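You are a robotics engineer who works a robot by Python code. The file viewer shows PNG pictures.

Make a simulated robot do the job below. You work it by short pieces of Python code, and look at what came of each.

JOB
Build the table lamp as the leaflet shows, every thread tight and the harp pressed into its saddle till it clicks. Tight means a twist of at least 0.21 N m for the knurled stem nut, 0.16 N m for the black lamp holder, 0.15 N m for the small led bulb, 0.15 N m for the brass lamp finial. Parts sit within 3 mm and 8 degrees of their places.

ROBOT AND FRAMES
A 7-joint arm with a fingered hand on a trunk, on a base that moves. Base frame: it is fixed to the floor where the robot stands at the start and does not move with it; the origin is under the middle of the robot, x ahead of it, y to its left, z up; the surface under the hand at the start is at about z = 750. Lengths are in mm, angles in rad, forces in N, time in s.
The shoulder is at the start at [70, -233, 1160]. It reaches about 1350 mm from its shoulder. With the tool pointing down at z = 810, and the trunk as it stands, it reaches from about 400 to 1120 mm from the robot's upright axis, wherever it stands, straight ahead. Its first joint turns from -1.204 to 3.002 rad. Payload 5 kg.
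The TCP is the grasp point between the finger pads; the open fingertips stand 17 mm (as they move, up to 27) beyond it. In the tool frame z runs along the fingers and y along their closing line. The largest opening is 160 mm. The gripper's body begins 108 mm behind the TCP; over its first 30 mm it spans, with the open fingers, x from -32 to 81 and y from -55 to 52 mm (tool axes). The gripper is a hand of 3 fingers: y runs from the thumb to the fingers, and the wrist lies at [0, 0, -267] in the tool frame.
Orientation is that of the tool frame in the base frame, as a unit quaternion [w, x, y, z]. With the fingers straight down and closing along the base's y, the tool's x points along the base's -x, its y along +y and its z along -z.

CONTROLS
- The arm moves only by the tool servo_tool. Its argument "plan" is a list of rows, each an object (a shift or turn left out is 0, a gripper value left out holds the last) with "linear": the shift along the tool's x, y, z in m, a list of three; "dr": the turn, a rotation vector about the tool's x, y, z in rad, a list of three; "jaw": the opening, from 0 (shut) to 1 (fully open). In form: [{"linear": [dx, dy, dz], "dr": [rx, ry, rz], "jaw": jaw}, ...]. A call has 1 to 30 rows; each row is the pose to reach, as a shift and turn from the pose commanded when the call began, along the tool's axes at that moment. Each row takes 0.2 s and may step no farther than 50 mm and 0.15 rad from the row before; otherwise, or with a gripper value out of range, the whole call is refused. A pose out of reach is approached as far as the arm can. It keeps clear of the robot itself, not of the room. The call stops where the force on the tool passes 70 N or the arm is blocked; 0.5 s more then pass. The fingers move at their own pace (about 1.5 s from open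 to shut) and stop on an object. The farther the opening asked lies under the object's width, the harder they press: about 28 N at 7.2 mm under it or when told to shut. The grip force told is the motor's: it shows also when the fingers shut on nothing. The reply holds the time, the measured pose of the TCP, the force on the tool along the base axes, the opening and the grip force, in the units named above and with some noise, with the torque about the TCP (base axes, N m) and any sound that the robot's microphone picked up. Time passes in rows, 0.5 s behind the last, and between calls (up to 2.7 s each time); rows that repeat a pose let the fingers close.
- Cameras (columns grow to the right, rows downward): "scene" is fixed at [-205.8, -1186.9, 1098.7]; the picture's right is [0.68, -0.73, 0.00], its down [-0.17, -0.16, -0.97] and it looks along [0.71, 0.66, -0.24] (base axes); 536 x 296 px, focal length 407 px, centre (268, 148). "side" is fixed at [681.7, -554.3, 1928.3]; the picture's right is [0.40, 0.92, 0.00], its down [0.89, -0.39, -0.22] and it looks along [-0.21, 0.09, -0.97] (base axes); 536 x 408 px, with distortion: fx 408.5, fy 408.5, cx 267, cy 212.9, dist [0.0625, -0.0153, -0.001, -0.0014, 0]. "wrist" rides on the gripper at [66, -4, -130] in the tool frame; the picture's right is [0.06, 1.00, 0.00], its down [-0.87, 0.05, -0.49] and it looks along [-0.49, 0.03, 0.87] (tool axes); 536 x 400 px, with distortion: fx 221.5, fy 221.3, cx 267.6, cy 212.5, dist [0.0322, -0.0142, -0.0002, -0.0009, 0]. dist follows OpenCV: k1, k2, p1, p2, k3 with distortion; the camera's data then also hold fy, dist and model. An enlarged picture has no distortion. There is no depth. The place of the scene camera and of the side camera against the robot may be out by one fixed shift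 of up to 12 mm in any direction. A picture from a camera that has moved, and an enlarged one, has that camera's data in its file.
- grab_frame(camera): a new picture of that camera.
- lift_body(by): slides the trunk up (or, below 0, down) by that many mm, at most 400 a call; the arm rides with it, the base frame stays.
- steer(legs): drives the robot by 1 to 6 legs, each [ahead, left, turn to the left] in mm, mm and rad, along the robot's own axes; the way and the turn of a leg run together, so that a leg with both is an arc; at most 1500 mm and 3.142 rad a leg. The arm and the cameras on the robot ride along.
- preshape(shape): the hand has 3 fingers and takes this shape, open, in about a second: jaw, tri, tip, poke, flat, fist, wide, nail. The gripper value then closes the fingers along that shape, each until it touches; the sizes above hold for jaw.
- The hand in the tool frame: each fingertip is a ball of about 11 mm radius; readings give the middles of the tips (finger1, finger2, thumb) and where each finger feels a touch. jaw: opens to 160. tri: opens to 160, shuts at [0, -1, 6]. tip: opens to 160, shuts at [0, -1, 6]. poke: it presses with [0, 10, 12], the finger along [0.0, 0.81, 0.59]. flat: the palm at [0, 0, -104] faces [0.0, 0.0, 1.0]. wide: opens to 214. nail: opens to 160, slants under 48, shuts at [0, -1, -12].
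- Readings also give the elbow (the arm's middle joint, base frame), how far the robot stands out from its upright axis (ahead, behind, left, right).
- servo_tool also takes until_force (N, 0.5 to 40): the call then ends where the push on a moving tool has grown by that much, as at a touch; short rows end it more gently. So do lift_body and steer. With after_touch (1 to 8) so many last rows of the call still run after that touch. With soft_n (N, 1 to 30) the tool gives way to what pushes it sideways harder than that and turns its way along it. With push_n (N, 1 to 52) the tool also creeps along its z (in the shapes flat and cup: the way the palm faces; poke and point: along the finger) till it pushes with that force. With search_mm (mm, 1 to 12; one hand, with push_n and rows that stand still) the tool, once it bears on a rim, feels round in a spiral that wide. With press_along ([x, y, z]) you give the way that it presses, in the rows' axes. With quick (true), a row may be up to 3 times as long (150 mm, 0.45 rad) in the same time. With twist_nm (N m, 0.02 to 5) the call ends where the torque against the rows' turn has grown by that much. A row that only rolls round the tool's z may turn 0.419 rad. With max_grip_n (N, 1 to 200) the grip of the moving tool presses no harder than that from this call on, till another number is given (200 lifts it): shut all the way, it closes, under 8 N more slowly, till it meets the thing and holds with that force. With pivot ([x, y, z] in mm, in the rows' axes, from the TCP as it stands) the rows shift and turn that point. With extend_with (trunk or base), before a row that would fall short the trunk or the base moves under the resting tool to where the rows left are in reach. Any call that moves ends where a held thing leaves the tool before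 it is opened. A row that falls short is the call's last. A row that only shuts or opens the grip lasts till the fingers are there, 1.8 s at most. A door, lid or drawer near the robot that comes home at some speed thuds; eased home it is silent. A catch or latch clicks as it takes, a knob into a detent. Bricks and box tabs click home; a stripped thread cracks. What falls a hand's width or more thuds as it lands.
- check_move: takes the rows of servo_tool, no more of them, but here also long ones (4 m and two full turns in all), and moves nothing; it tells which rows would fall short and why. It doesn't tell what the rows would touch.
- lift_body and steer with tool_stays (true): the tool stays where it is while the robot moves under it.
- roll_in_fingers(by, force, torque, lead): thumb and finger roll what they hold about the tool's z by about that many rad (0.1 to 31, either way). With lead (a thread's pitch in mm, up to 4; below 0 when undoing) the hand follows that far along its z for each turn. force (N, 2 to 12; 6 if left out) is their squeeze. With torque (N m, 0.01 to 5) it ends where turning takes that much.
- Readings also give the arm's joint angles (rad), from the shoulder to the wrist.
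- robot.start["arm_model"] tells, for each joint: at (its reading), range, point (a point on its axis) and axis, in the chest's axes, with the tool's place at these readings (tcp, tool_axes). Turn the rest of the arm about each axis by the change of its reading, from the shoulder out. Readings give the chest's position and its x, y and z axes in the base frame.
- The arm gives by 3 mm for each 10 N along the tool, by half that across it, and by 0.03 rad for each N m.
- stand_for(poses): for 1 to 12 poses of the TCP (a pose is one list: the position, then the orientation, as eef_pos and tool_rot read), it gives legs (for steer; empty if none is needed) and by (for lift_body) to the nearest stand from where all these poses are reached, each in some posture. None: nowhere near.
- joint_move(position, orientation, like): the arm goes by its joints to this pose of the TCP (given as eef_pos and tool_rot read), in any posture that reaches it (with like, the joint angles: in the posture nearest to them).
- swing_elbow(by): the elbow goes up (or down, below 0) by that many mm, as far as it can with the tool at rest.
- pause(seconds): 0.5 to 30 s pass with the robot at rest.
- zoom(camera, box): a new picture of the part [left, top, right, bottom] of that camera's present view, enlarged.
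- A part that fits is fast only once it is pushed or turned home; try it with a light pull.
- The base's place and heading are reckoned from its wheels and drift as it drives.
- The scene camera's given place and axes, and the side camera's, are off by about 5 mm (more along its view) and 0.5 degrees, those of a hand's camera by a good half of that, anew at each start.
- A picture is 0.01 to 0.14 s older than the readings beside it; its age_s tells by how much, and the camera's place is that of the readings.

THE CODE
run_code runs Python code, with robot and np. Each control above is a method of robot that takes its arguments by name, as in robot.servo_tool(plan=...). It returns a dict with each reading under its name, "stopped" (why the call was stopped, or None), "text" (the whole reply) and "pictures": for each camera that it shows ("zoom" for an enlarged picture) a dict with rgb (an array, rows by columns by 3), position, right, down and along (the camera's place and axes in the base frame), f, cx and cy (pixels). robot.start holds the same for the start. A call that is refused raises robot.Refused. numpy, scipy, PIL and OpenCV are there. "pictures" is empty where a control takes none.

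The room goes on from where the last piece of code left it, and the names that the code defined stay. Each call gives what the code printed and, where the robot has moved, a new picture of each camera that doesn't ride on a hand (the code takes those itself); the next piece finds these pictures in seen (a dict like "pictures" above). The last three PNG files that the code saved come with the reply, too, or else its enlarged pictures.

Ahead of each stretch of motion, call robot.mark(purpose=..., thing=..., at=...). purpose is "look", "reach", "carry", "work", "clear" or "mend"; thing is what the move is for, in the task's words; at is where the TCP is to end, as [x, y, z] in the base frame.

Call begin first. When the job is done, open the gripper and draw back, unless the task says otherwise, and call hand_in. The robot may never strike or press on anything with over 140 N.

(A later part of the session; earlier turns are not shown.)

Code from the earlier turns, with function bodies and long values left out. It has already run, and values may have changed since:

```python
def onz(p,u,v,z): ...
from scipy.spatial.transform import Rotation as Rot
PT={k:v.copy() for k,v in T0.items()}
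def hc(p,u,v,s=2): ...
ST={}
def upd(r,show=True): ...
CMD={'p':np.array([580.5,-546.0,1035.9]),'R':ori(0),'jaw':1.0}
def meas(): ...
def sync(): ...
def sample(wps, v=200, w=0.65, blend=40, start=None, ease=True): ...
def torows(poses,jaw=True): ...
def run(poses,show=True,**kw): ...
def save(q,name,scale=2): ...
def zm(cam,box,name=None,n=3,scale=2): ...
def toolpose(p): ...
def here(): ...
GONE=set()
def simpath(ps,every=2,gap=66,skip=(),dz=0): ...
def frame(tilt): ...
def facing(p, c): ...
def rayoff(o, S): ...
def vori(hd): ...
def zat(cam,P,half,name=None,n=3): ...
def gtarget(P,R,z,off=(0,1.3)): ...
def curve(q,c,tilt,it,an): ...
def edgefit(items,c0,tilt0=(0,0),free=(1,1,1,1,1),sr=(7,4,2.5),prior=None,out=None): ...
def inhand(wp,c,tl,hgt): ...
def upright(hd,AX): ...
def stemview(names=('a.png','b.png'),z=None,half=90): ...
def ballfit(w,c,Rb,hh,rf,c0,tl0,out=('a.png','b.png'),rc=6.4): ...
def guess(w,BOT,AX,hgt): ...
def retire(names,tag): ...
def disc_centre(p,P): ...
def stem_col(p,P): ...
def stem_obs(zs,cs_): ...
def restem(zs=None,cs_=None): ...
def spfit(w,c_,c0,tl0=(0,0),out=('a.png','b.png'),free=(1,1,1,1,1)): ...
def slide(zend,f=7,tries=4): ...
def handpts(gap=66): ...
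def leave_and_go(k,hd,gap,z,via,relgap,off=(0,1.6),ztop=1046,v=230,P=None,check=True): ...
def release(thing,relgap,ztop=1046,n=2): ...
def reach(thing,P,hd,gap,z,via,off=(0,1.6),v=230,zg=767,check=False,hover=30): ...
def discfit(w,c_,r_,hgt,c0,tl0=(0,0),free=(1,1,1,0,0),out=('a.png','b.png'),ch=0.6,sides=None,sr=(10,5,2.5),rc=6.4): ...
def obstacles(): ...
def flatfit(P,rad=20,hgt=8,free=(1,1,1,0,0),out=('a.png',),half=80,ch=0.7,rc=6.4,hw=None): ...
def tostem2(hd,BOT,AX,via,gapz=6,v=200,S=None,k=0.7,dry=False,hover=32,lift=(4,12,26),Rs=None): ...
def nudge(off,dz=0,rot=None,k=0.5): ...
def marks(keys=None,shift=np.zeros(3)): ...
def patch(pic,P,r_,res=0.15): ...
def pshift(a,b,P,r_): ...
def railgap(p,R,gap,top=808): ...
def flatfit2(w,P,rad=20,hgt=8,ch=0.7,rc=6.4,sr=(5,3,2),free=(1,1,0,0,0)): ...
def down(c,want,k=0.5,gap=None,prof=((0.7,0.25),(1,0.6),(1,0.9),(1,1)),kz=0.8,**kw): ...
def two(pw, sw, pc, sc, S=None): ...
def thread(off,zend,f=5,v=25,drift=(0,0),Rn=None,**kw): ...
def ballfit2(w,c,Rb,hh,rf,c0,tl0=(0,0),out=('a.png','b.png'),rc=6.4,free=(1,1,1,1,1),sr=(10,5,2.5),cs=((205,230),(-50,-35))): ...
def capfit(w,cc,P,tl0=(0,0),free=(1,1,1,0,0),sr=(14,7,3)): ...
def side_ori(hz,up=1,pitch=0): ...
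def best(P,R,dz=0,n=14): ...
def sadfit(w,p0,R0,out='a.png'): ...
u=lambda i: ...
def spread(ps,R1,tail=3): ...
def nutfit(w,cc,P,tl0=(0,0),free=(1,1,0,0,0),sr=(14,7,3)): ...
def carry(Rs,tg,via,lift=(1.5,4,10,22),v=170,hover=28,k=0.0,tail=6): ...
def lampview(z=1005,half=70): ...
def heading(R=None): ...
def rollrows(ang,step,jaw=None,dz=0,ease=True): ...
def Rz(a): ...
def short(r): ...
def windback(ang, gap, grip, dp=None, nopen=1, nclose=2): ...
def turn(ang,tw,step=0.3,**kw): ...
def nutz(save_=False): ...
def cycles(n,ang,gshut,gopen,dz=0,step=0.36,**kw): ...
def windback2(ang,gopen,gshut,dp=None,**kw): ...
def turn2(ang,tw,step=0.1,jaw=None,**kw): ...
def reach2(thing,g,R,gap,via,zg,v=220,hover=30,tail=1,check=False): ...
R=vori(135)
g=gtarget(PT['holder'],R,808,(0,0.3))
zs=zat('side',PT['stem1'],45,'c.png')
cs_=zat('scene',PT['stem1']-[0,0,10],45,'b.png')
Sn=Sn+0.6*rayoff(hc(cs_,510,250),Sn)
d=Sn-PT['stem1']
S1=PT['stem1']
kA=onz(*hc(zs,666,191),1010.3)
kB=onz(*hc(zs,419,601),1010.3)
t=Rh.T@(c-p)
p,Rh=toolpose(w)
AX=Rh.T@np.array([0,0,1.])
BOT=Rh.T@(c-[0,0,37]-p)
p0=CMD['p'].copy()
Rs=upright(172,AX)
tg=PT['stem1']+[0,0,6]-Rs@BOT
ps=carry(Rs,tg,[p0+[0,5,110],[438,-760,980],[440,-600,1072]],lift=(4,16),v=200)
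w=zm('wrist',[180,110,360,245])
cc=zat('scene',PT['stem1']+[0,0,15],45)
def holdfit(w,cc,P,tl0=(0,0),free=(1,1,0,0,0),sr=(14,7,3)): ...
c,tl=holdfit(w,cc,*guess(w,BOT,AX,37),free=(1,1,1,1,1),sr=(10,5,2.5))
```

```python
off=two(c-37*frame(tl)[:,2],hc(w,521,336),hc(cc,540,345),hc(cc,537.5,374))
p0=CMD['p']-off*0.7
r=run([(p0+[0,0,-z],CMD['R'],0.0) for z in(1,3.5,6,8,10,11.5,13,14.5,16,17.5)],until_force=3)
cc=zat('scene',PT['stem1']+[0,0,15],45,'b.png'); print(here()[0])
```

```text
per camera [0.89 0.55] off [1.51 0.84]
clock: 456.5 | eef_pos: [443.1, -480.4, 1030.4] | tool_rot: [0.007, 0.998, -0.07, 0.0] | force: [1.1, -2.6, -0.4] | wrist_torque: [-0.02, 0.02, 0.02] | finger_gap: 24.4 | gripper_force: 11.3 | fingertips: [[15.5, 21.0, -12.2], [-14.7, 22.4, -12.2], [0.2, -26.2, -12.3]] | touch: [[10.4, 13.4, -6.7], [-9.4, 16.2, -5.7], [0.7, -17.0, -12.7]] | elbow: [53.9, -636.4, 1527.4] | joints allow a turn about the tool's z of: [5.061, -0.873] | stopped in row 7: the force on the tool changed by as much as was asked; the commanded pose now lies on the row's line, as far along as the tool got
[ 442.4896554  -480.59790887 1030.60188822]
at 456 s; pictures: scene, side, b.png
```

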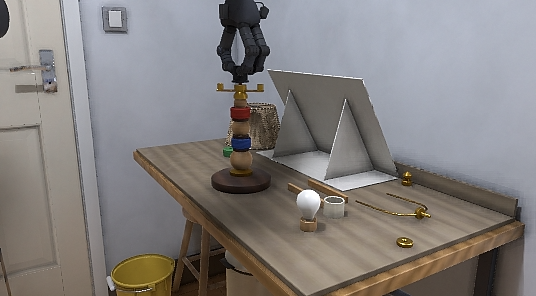

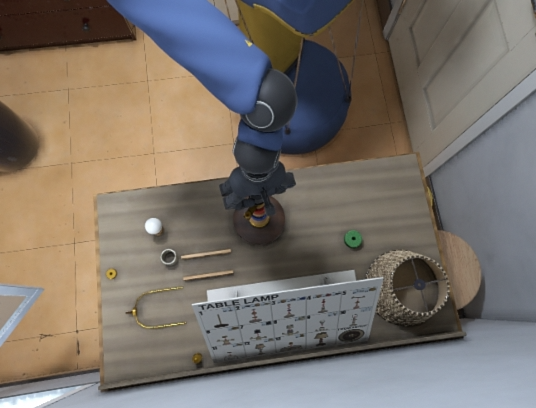

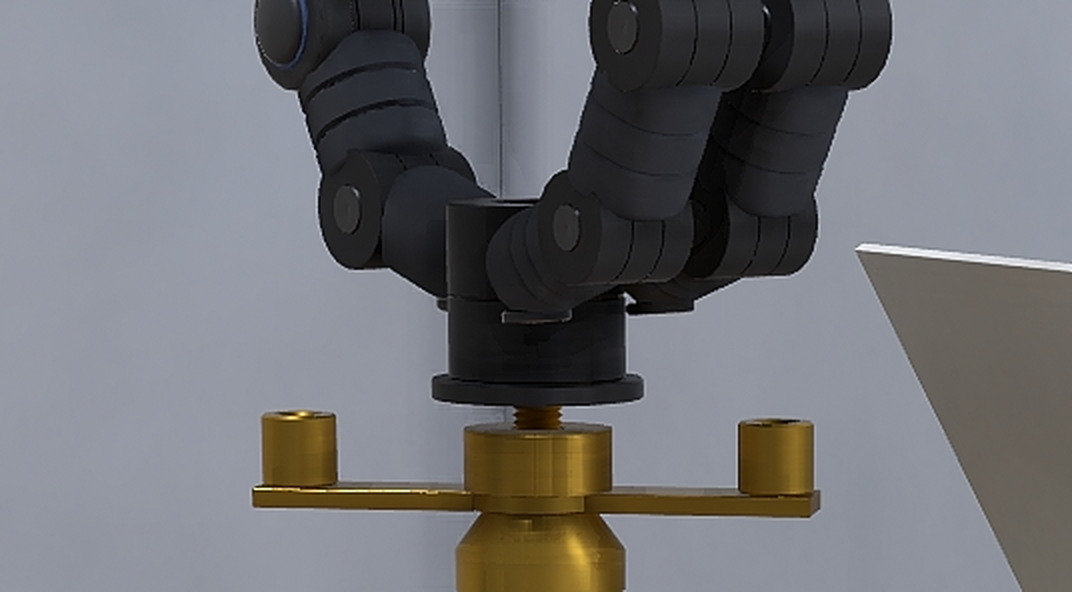

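```python
p0=CMD['p']+[0.3,-0.7,0]
r=run([(p0+[0,0,-z],CMD['R'],0.0) for z in np.arange(0.5,8,1.0)],until_force=3)
cc=zat('scene',PT['stem1']+[0,0,15],45,'b.png'); w=zm('wrist',[180,140,360,275]); c,tl=holdfit(w,cc,c-[0,0,12],tl,free=(1,1,1,1,1),sr=(10,5,2.5)); print(here()[0],inhand(w,c,tl,37))
```

```text
clock: 457.8 | eef_pos: [443.0, -480.8, 1030.3] | tool_rot: [0.006, 0.998, -0.069, 0.0] | force: [0.6, 2.1, -0.9] | wrist_torque: [0.02, 0.03, 0.04] | finger_gap: 24.4 | gripper_force: 12.0 | fingertips: [[15.5, 21.0, -12.2], [-15.2, 21.9, -12.2], [0.2, -26.2, -12.3]] | touch: [[9.4, 14.2, -7.8], [-9.9, 15.7, -6.2], [-0.1, -16.9, -12.5]] | elbow: [53.9, -634.0, 1527.3] | joints allow a turn about the tool's z of: [5.061, -0.873] | stopped in row 4: the force on the tool changed by as much as was asked; the commanded pose now lies on the row's line, as far along as the tool got
[ 441.  -481.2 1051.2] [ 0.    -0.001] 0.48 in tool [ -0.9   0.4 -20.5]
[ 442.40466861 -481.03154551 1030.55484299] (array([-1.03521123, -0.05526931, 16.54135594]), array([ 0.00259896,  0.01182955, -0.99992665]))
at 458 s; pictures: scene, side, a.png, b.png
```

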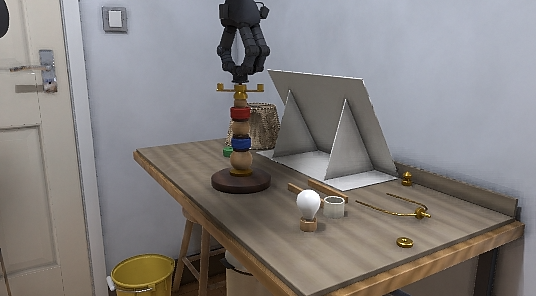

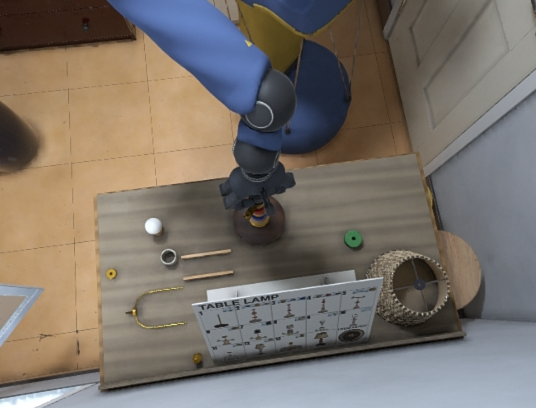

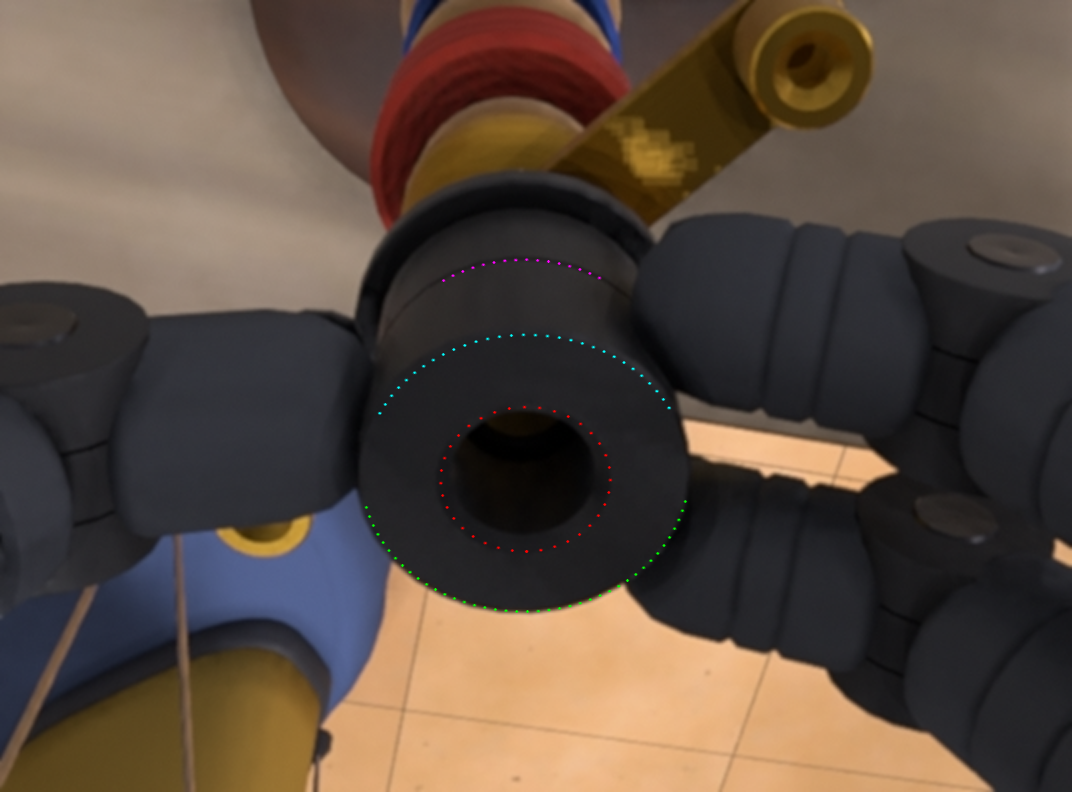

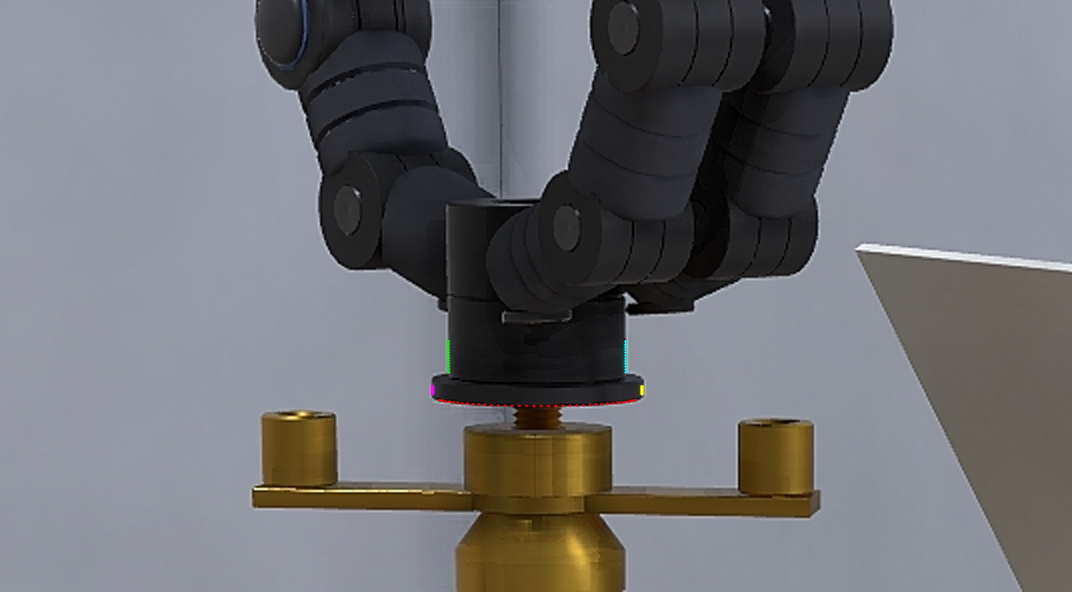

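```python
robot.mark(purpose='work',thing='black lamp holder',at=[441.5,-481,1025])
def hz_(): 
    cc=zat('scene',[441.7,-480.6,1015],22.5,n=3); im=cc['rgb'].astype(float); save(cc,'b.png',2)
    g=im.sum(2)/3; col=g[:,172:182].mean(1); ref=np.median(col[-40:]) ; k=len(col)-1-np.argmax(col[::-1]<0.6*ref)
    return k
BOTc,AXc=inhand(w,c,tl,37); piv=BOTc+AXc*16.5; print(piv,AXc,hz_())
ang=np.radians(285)
def tryturn(step):
    n=int(np.ceil(ang/step)); rows=[{'dr':[float(a) for a in -AXc*ang*i/n],'linear':[0,0,float(ang*i/n/(2*np.pi)/1000)]} for i in range(1,n+1)]
    return rows
try:
    r=upd(robot.servo_tool(plan=tryturn(0.33),pivot=[float(piv[0]),float(piv[1]),0.],twist_nm=0.12),False); print(short(r)); sync()
except robot.Refused as e: print('refused',e)
```

```text
[-0.99232838  0.13991823  0.0425662 ] [ 0.00259896  0.01182955 -0.99992665] 266
t461.3 p[443.4, -482.0, 1029.2] F[-3.5, -0.5, -1.4] Tz0.05 gap24.3 g13.9 q7 2.806  []
at 461 s; pictures: scene, side, b.png
```

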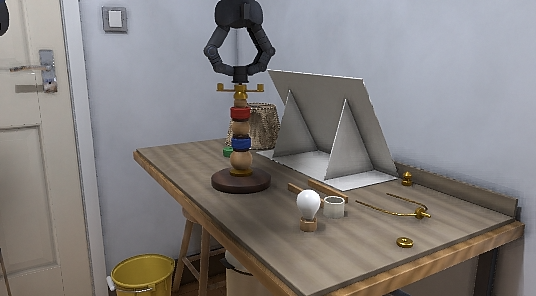

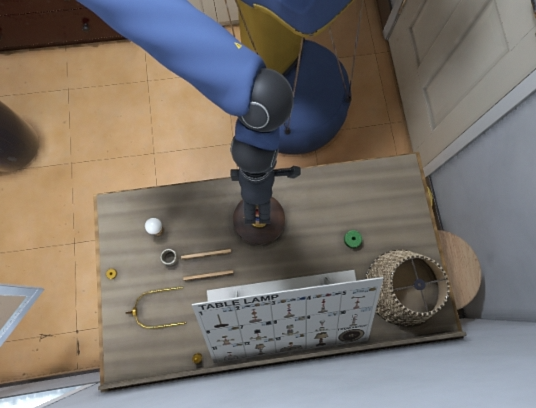

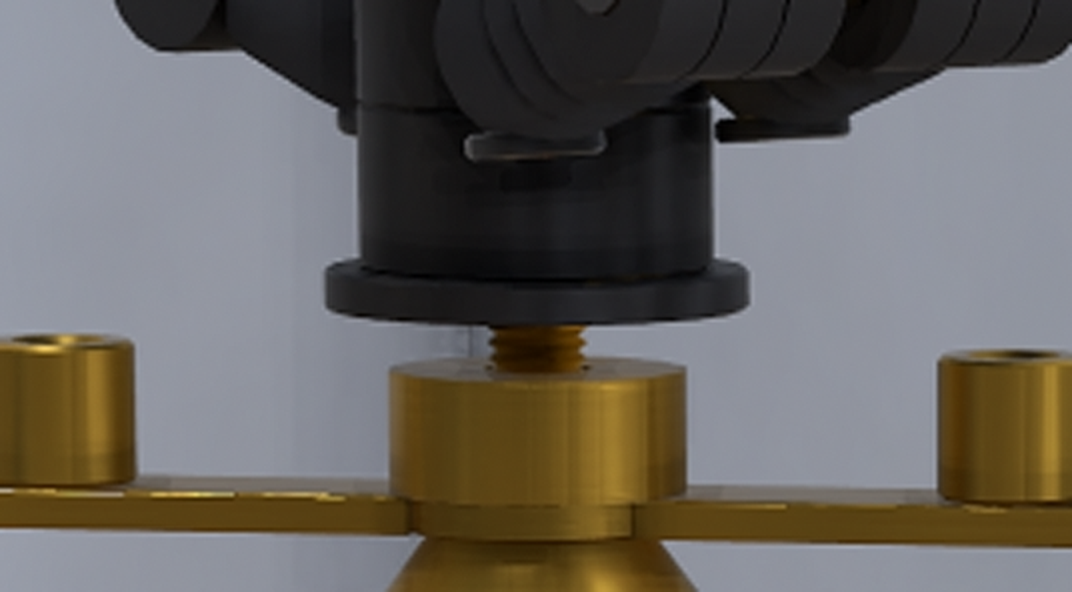

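```python
def hz_(save_=True):
    cc=zat('scene',[441.7,-480.6,1015],22.5,n=3); im=cc['rgb'].astype(float)
    if save_: save(cc,'b.png',2)
    g=im.sum(2)/3; col=g[:,172:184].mean(1)[:228]; ref=np.median(col[205:228]); k=len(col)-1-np.argmax(col[::-1]<0.65*ref)
    v=k+(0.65*ref-col[k])/(col[k+1]-col[k]) if k<227 else k
    return round(float((187.3-v)/5.15),2)
print('gap to nut',hz_(),heading(),here()[0])
w=zm('wrist',[180,140,360,275]); c,tl=holdfit(w,None,np.array([441.7,-480.6,1050.3]),(0,0),free=(1,1,0,0,0),sr=(14,7,3))
```

```text
gap to nut 4.87 -113.00029359207517 [ 442.20103941 -481.82986502 1029.23223268]
[ 440.9 -482.  1050.3] [0. 0.] 0.98 in tool [ -0.4  -0.2 -21. ]
at 461 s; pictures: b.png, a.png
```

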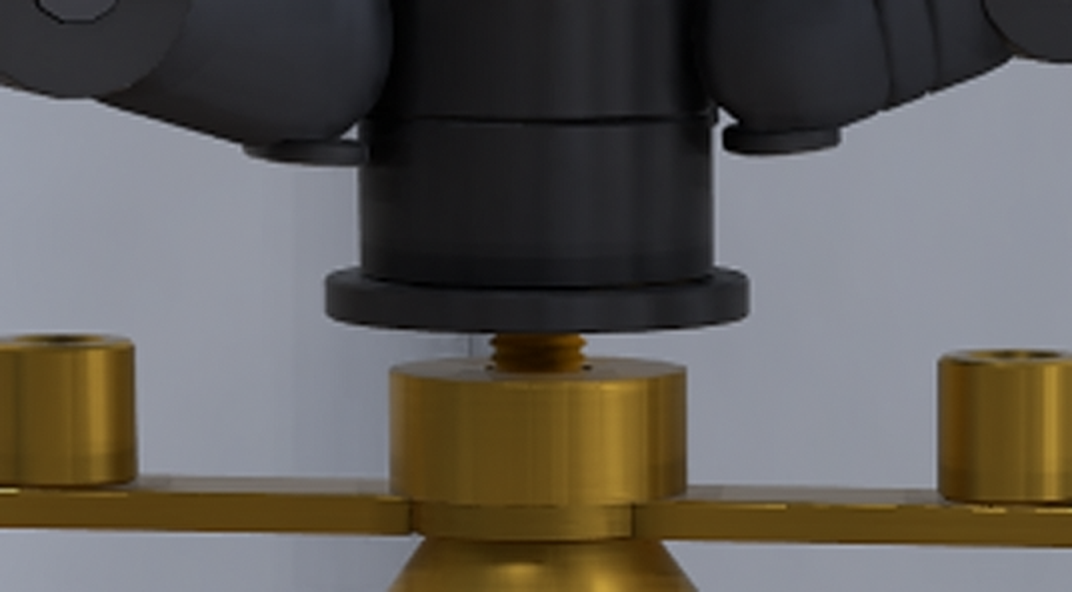

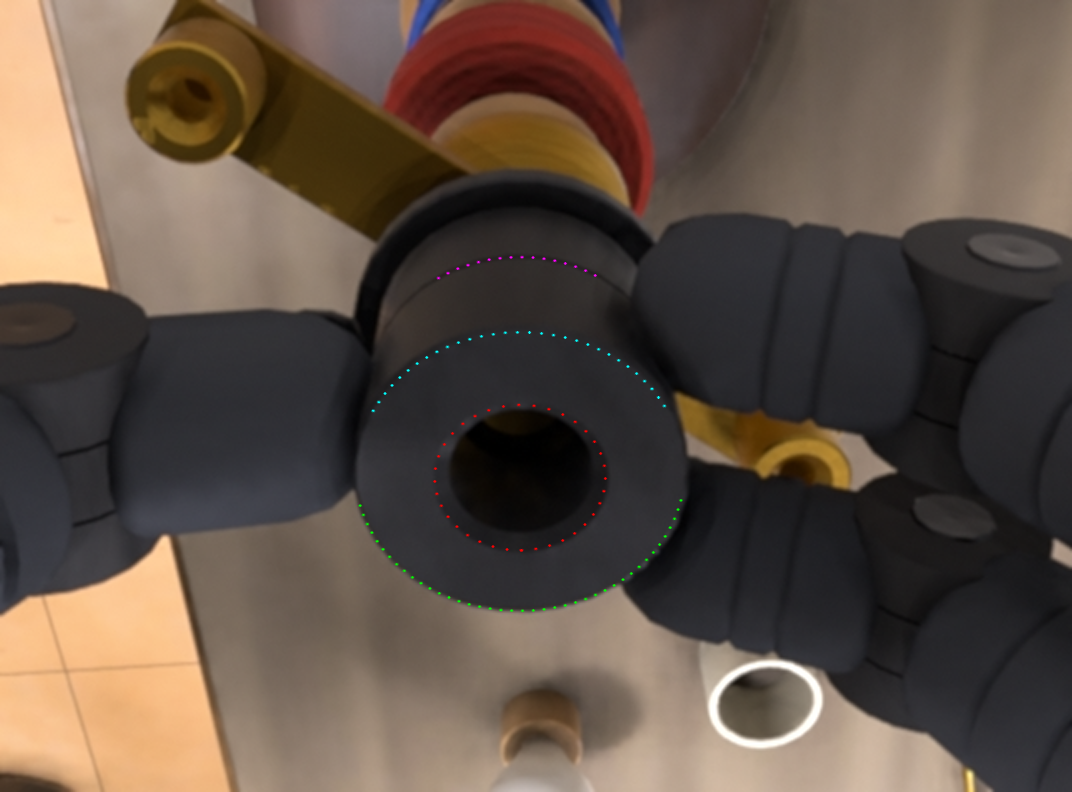

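```python
def back3(ang,gopen,gshut,dp=(0,0,0),level=False,**kw):
    lin=CMD['R'].T@np.array(dp,float)/1000; kb=int(np.ceil(ang/0.41)); R0=CMD['R']
    fix=np.zeros(3)
    if level:
        z=meas()[1][:,2]; fix=R0.T@np.cross(z,[0,0,-1.])
    rows=[{'jaw':gopen/160}]
    for i in range(1,kb+1):
        u=min(1,i/4); Rr=Rot.from_rotvec(fix*u)*Rot.from_rotvec([0,0,-ang*i/kb])
        rows.append({'dr':[float(a) for a in Rr.as_rotvec()],'linear':[float(a) for a in lin*u],'jaw':gopen/160})
    rows+=[dict(rows[-1],jaw=gshut/160)]
    r=upd(robot.servo_tool(plan=rows,**kw),False); print(' back',short(r))
    if r['stopped']: sync()
    else: CMD['R']=R0@Rr.as_matrix(); CMD['p']=CMD['p']+np.array(dp)
    CMD['jaw']=gshut/160; return r
def turn3(ang,tw,step=0.38,lead=1.0,**kw):
    q0=ST['joint angles'][6]; dz=lead*ang/2/np.pi
    r=upd(robot.servo_tool(plan=rollrows(ang,step,dz=dz),twist_nm=tw,**kw),False); dq=r['joint angles'][6]-q0
    print(' turn',short(r),'dq',round(dq,2),r.get('heard',''))
    if r['stopped']: sync()
    else: CMD['R']=CMD['R']@Rz(ang); CMD['p']=CMD['p']+[0,0,-dz]
    return r
r=back3(5.6,38,22,dp=(-1.3,0.3,0),level=True,max_grip_n=200); print(r.get('touch'),r['tool_rot'])
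r=turn3(5.6,0.11); print('gap',hz_())
```

```text
back t467.1 p[441.2, -480.8, 1028.6] F[0.4, -0.4, 0.3] Tz0.04 gap26.4 g21.9 q7 -2.707  []
[[9.6, 16.1, -5.2], [-9.4, 16.6, -4.6], [0.3, -15.6, -13.9]] [0.005, 0.97, 0.243, 0.0]
 turn t470.6 p[440.7, -480.7, 1029.6] F[0.0, -3.7, 0.8] Tz0.08 gap25.9 g14.8 q7 2.805  [] dq 5.51 
gap 3.97
at 471 s; pictures: scene, side, b.png
```

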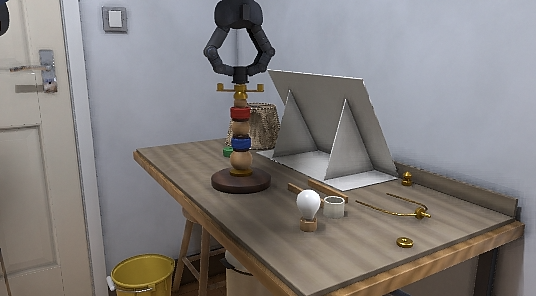

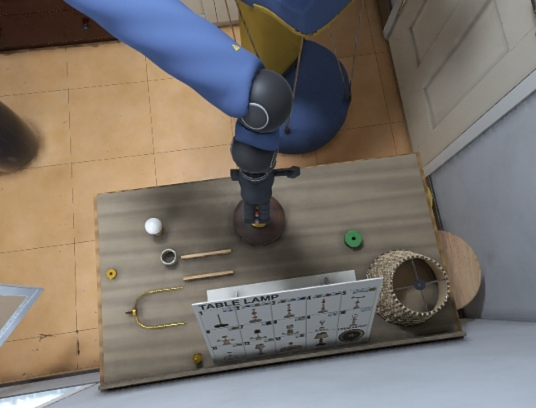

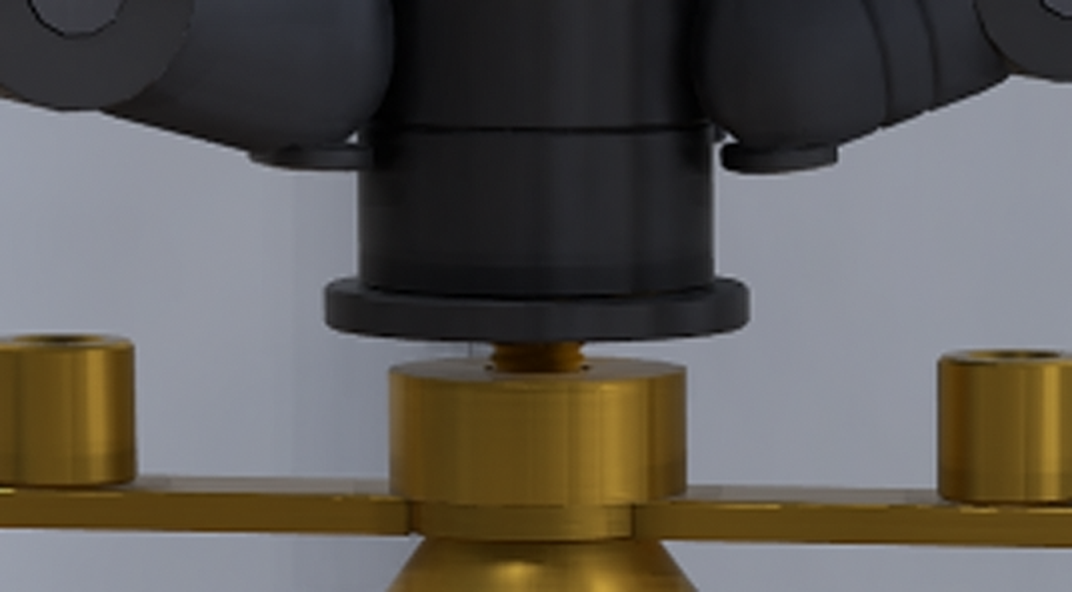

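```python
import inspect
print(short(ST))
for i in range(2):
    r=back3(5.6,38,22)
    if r['stopped']: break
    r=turn3(5.6,0.12)
    print(hz_())
    if r['stopped']: break
```

```text
t470.6 p[440.7, -480.7, 1029.6] F[0.0, -3.7, 0.8] Tz0.08 gap25.9 g14.8 q7 2.805  []
 back t476.4 p[441.6, -479.9, 1028.2] F[-1.0, 1.2, -0.1] Tz-0.04 gap26.0 g21.3 q7 -2.705  []
 turn t479.9 p[441.5, -481.6, 1027.4] F[2.4, 0.1, 0.4] Tz0.06 gap25.6 g13.0 q7 2.805  [] dq 5.51 
3.03
 back t485.7 p[439.8, -481.0, 1026.2] F[-0.8, 2.3, -0.5] Tz-0.01 gap26.6 g22.6 q7 -2.709  []
 turn t489.2 p[441.0, -482.1, 1026.6] F[-4.3, -1.3, 0.8] Tz0.02 gap25.4 g13.5 q7 2.801  [] dq 5.51 
2.17
at 489 s; pictures: scene, side, b.png
```

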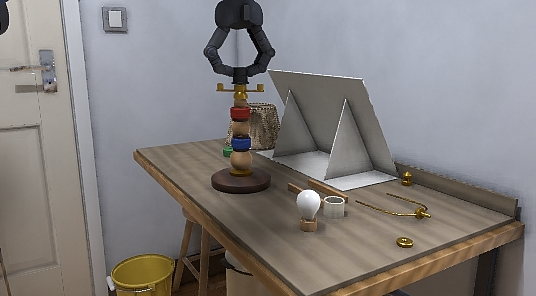

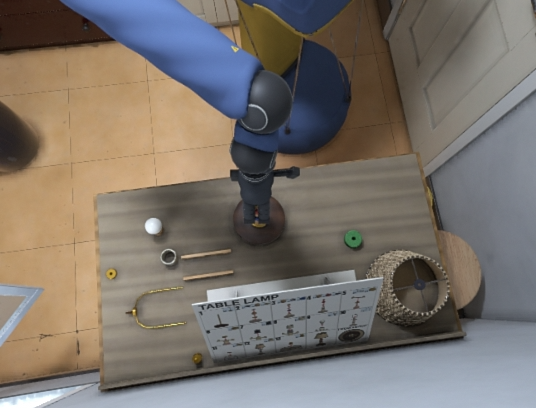

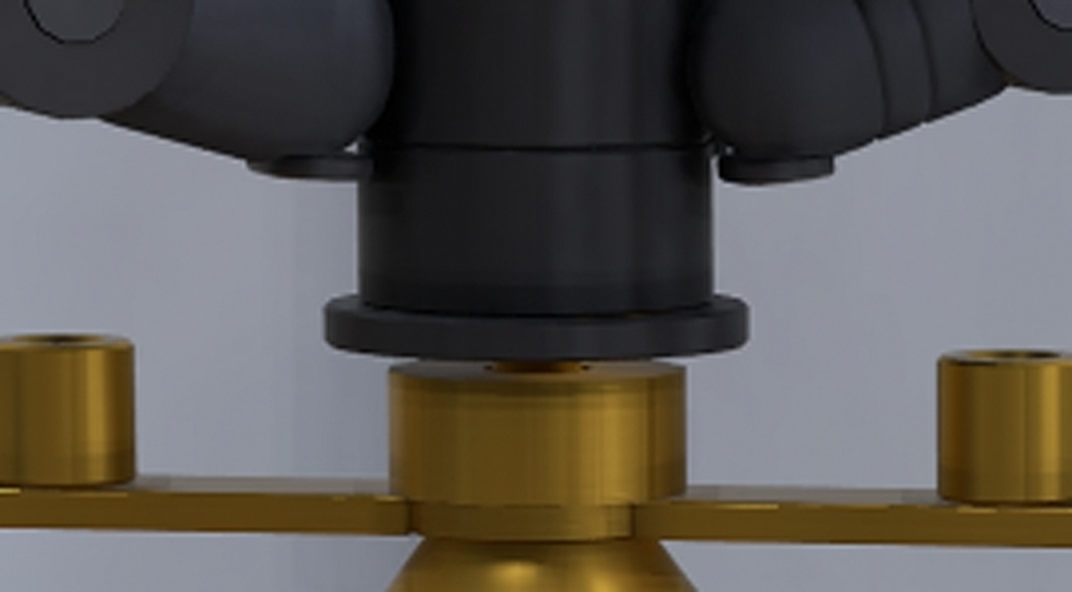

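```python
r=back3(5.6,38,22)
if not r['stopped']:
    r=turn3(5.6,0.12)
    print(hz_())
```

```text
back t495.4 p[441.8, -481.6, 1025.9] F[-1.8, 1.7, 0.5] Tz0.02 gap26.0 g20.8 q7 -2.709  []
 turn t498.6 p[441.7, -482.0, 1026.4] F[-4.8, -0.6, 0.2] Tz-0.14 gap24.8 g14.2 q7 1.398 stopped in row 12: the torque grew by the amount asked; the commanded pose is now the measured one [] dq 4.11 
1.3
at 499 s; pictures: scene, side, b.png
```

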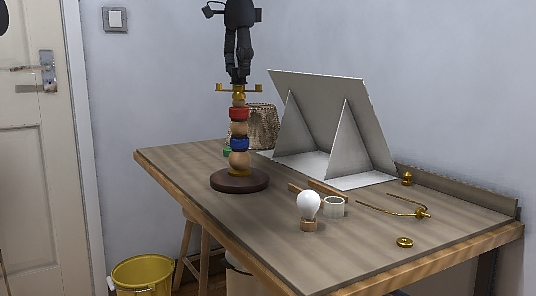

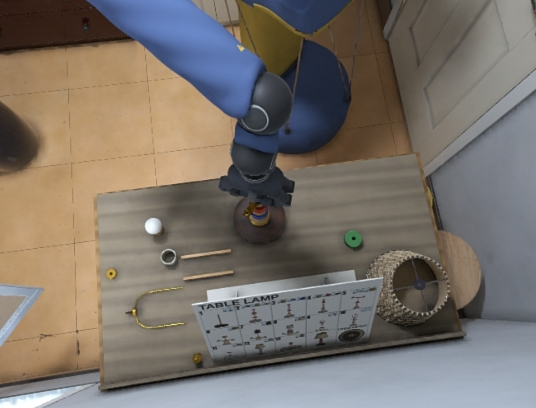

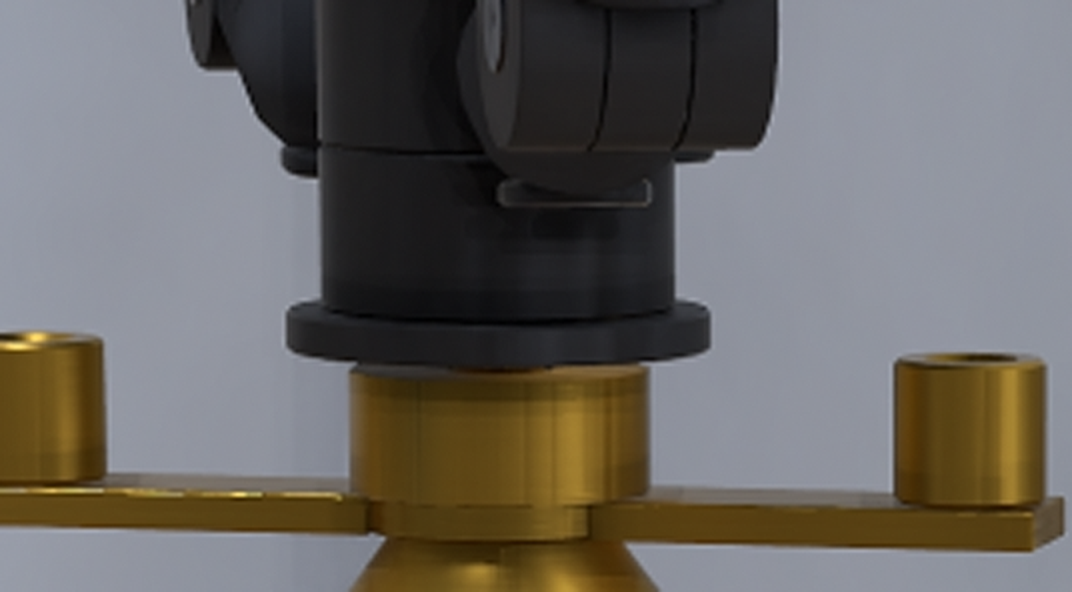

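```python
print(ST['text'])
a=zat('scene',[441.7,-480.6,900],110,'a.png'); b=zat('side',[441.7,-480.6,790],50,'b.png')
w=robot.grab_frame(camera='wrist')['pictures']['wrist']; save(w,'c.png',2)
print(here(), CMD)
```

```text
clock: 498.6
eef_pos: [441.7, -482.0, 1026.4]
tool_rot: [-0.002, 0.278, 0.961, 0.001]
force: [-4.8, -0.6, 0.2]
wrist_torque: [0.09, -0.12, -0.14]
finger_gap: 24.8
gripper_force: 14.2
shape: nail
fingertips: [[15.3, 23.8, -12.1], [-14.9, 20.1, -13.3], [-0.1, -25.1, -13.3]]
touch: [[10.8, 17.0, -6.9], [-9.2, 12.3, -6.2], [0.8, -15.5, -13.1]]
joint angles: [0.374, 2.278, -0.466, 2.166, -1.175, 0.529, 1.398]
elbow: [53.2, -654.5, 1498.2]
joints allow a turn about the tool's z of: [1.571, -4.363]
trunk travel left (down, up): [-550.0, 390.0]
robot x, y, heading: [-199.1, -32.0, 0.434]
stands out: [484.0, 280.0, 280.0, 771.0]
chest position: [-198.4, -41.7, 1158.8]
chest axes: [[0.9091, 0.4166, -0.0008], [-0.4166, 0.9091, 0.0055], [0.003, -0.0046, 1.0]]
stopped in row 12: the torque grew by the amount asked; the commanded pose is now the measured one
(array([ 442.53643626, -483.09425026, 1026.95180484]), array([[-0.84496724,  0.53481538, -0.00169611],
       [ 0.53481094,  0.8449681 ,  0.00248571],
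       [ 0.00276256,  0.00119325, -0.99999547]])) {'p': array([ 441.7, -482. , 1026.4]), 'R': array([[-0.84554911,  0.53388755, -0.00328534],
       [ 0.53387956,  0.8455551 ,  0.00303154],
       [ 0.00439644,  0.00080934, -0.99999001]]), 'jaw': 0.1375}
at 499 s; pictures: a.png, b.png, c.png
```

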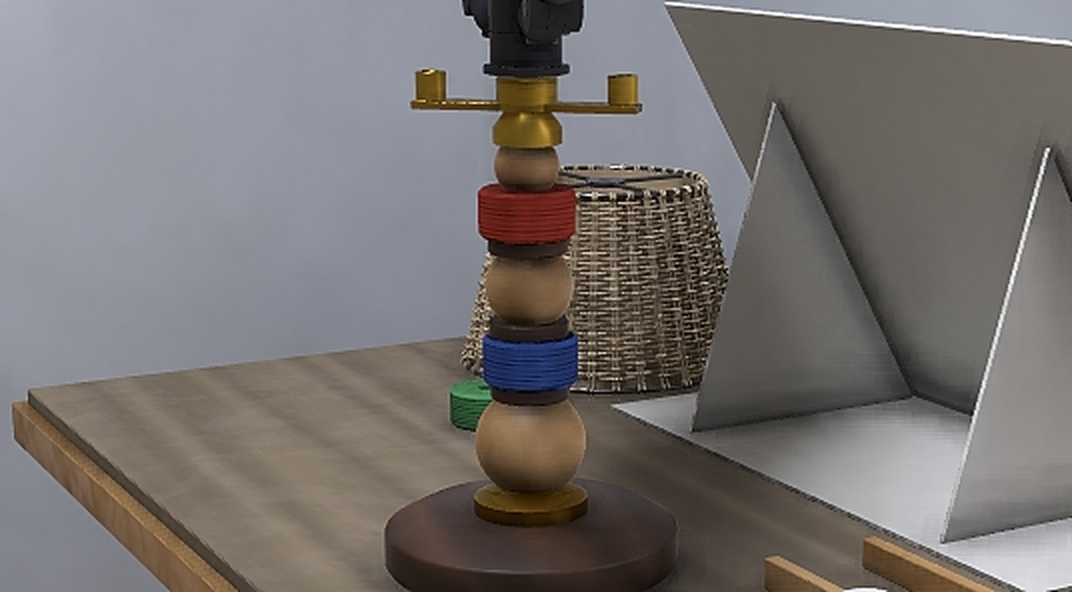

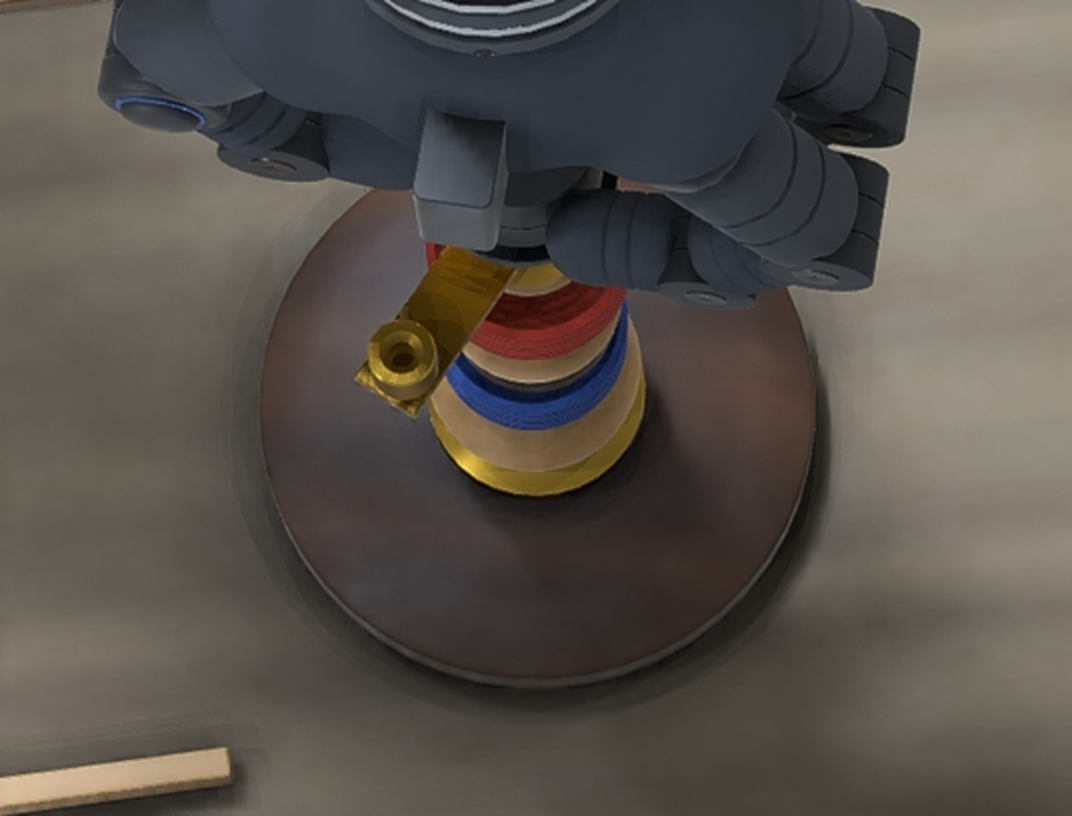

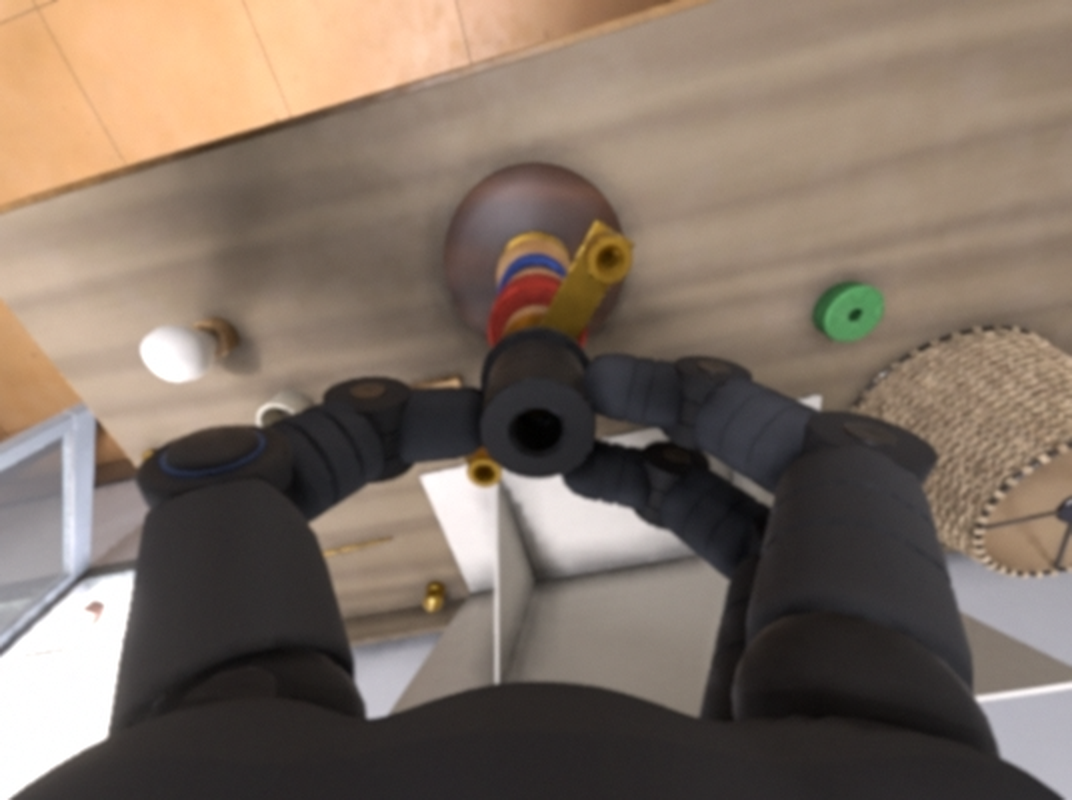

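```python
w=zm('wrist',[200,160,340,265]); cc=zat('scene',[440,-479,1020],30)
c,tl=holdfit(w,cc,np.array([440.,-479.5,1046.5]),free=(1,1,1,0,0))
print(toolpose(w)[0], meas()[0])
```

```text
[ 439.2 -480.9 1050.6] [0. 0.] 0.43 in tool [  4.9   0.4 -23.3]
[ 443.09406043 -483.82375043 1027.31967474] [ 441.7 -482.  1026.4]
at 499 s; pictures: a.png, b.png
```

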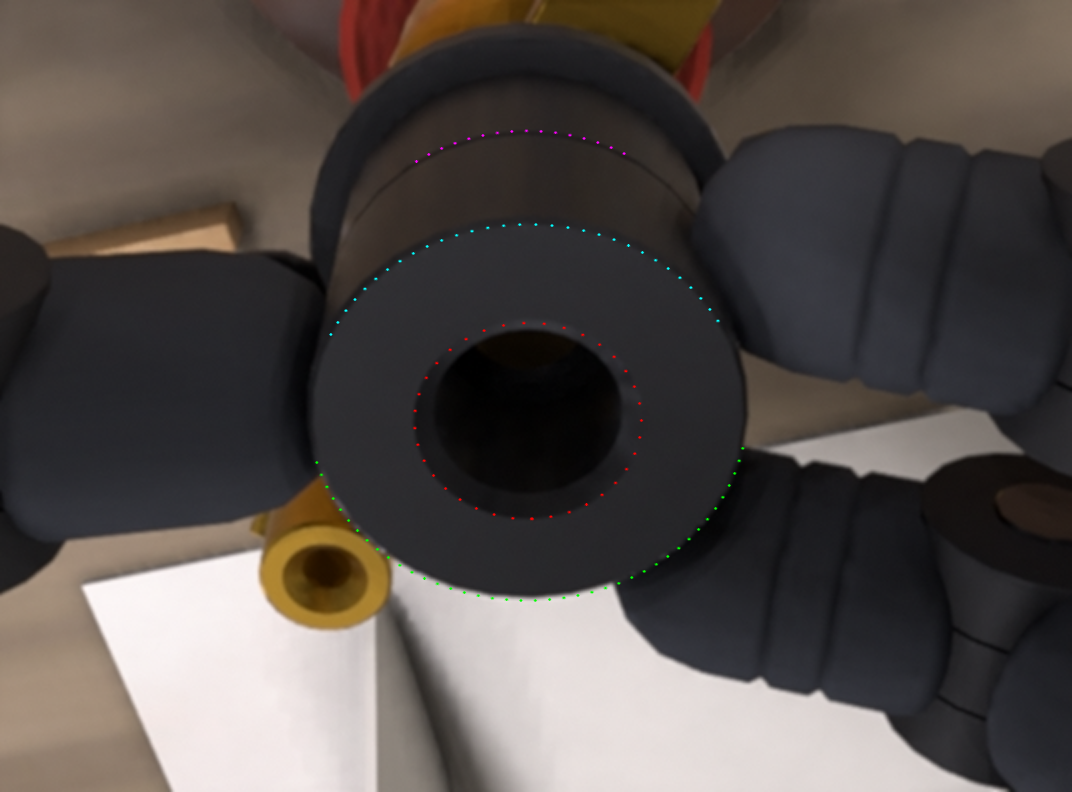

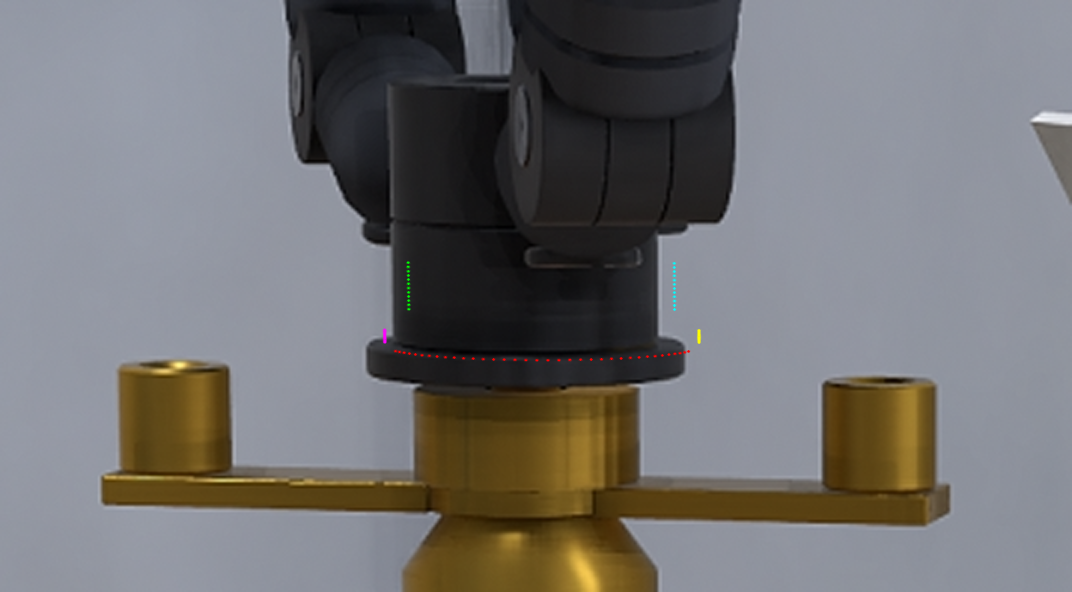

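```python
PT['stem1']=np.array([438.5,-479.4,PT['stem1'][2]])
r=back3(4.2,40,22,dp=(-3.0,2.4,-0.3),level=True)
print(r['fingertips'],r['wrist_torque'])
def tipc(r=None):
    T=np.array((r or ST)['fingertips'])[:,:2]; A=2*(T[1:]-T[0]); b=(T[1:]**2).sum(1)-(T[0]**2).sum(); return np.linalg.solve(A,b)
print(tipc(), hz_())
```

```text
back t504.4 p[439.0, -479.0, 1025.4] F[0.2, 2.2, -0.2] Tz0.02 gap25.1 g20.3 q7 -2.726  []
[[15.1, 21.9, -12.3], [-15.2, 21.4, -11.9], [0.3, -25.9, -14.2]] [-0.21, -0.06, 0.02]
[0.30246783 0.29044929] 1.25
at 504 s; pictures: scene, side, b.png
```

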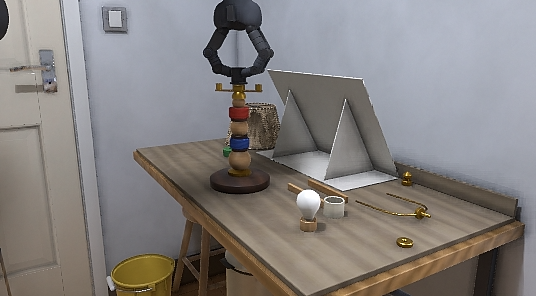

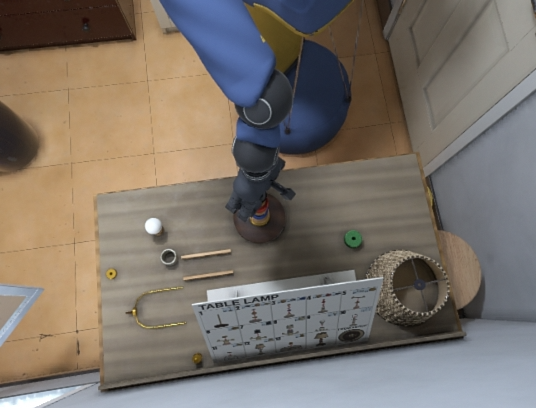

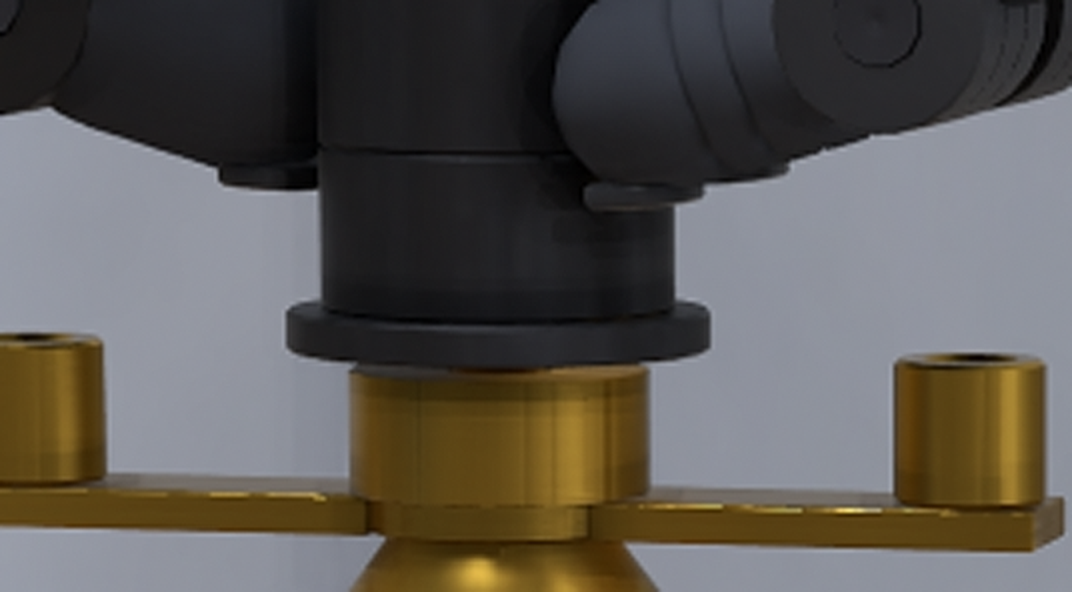

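```python
r=turn3(5.6,0.14,step=0.3)
print(r['fingertips'],r['wrist_torque'],tipc(), hz_())
```

```text
turn t505.4 p[439.0, -481.3, 1025.4] F[-2.8, -3.3, 0.5] Tz-0.11 gap25.5 g12.2 q7 -2.529 stopped in row 3: the torque grew by the amount asked; the commanded pose is now the measured one [] dq 0.2 
[[15.6, 23.0, -11.4], [-14.9, 23.3, -11.6], [0.4, -24.9, -13.8]] [-0.04, -0.04, -0.11] [0.13749173 1.54499219] 1.37
at 505 s; pictures: scene, side, b.png
```

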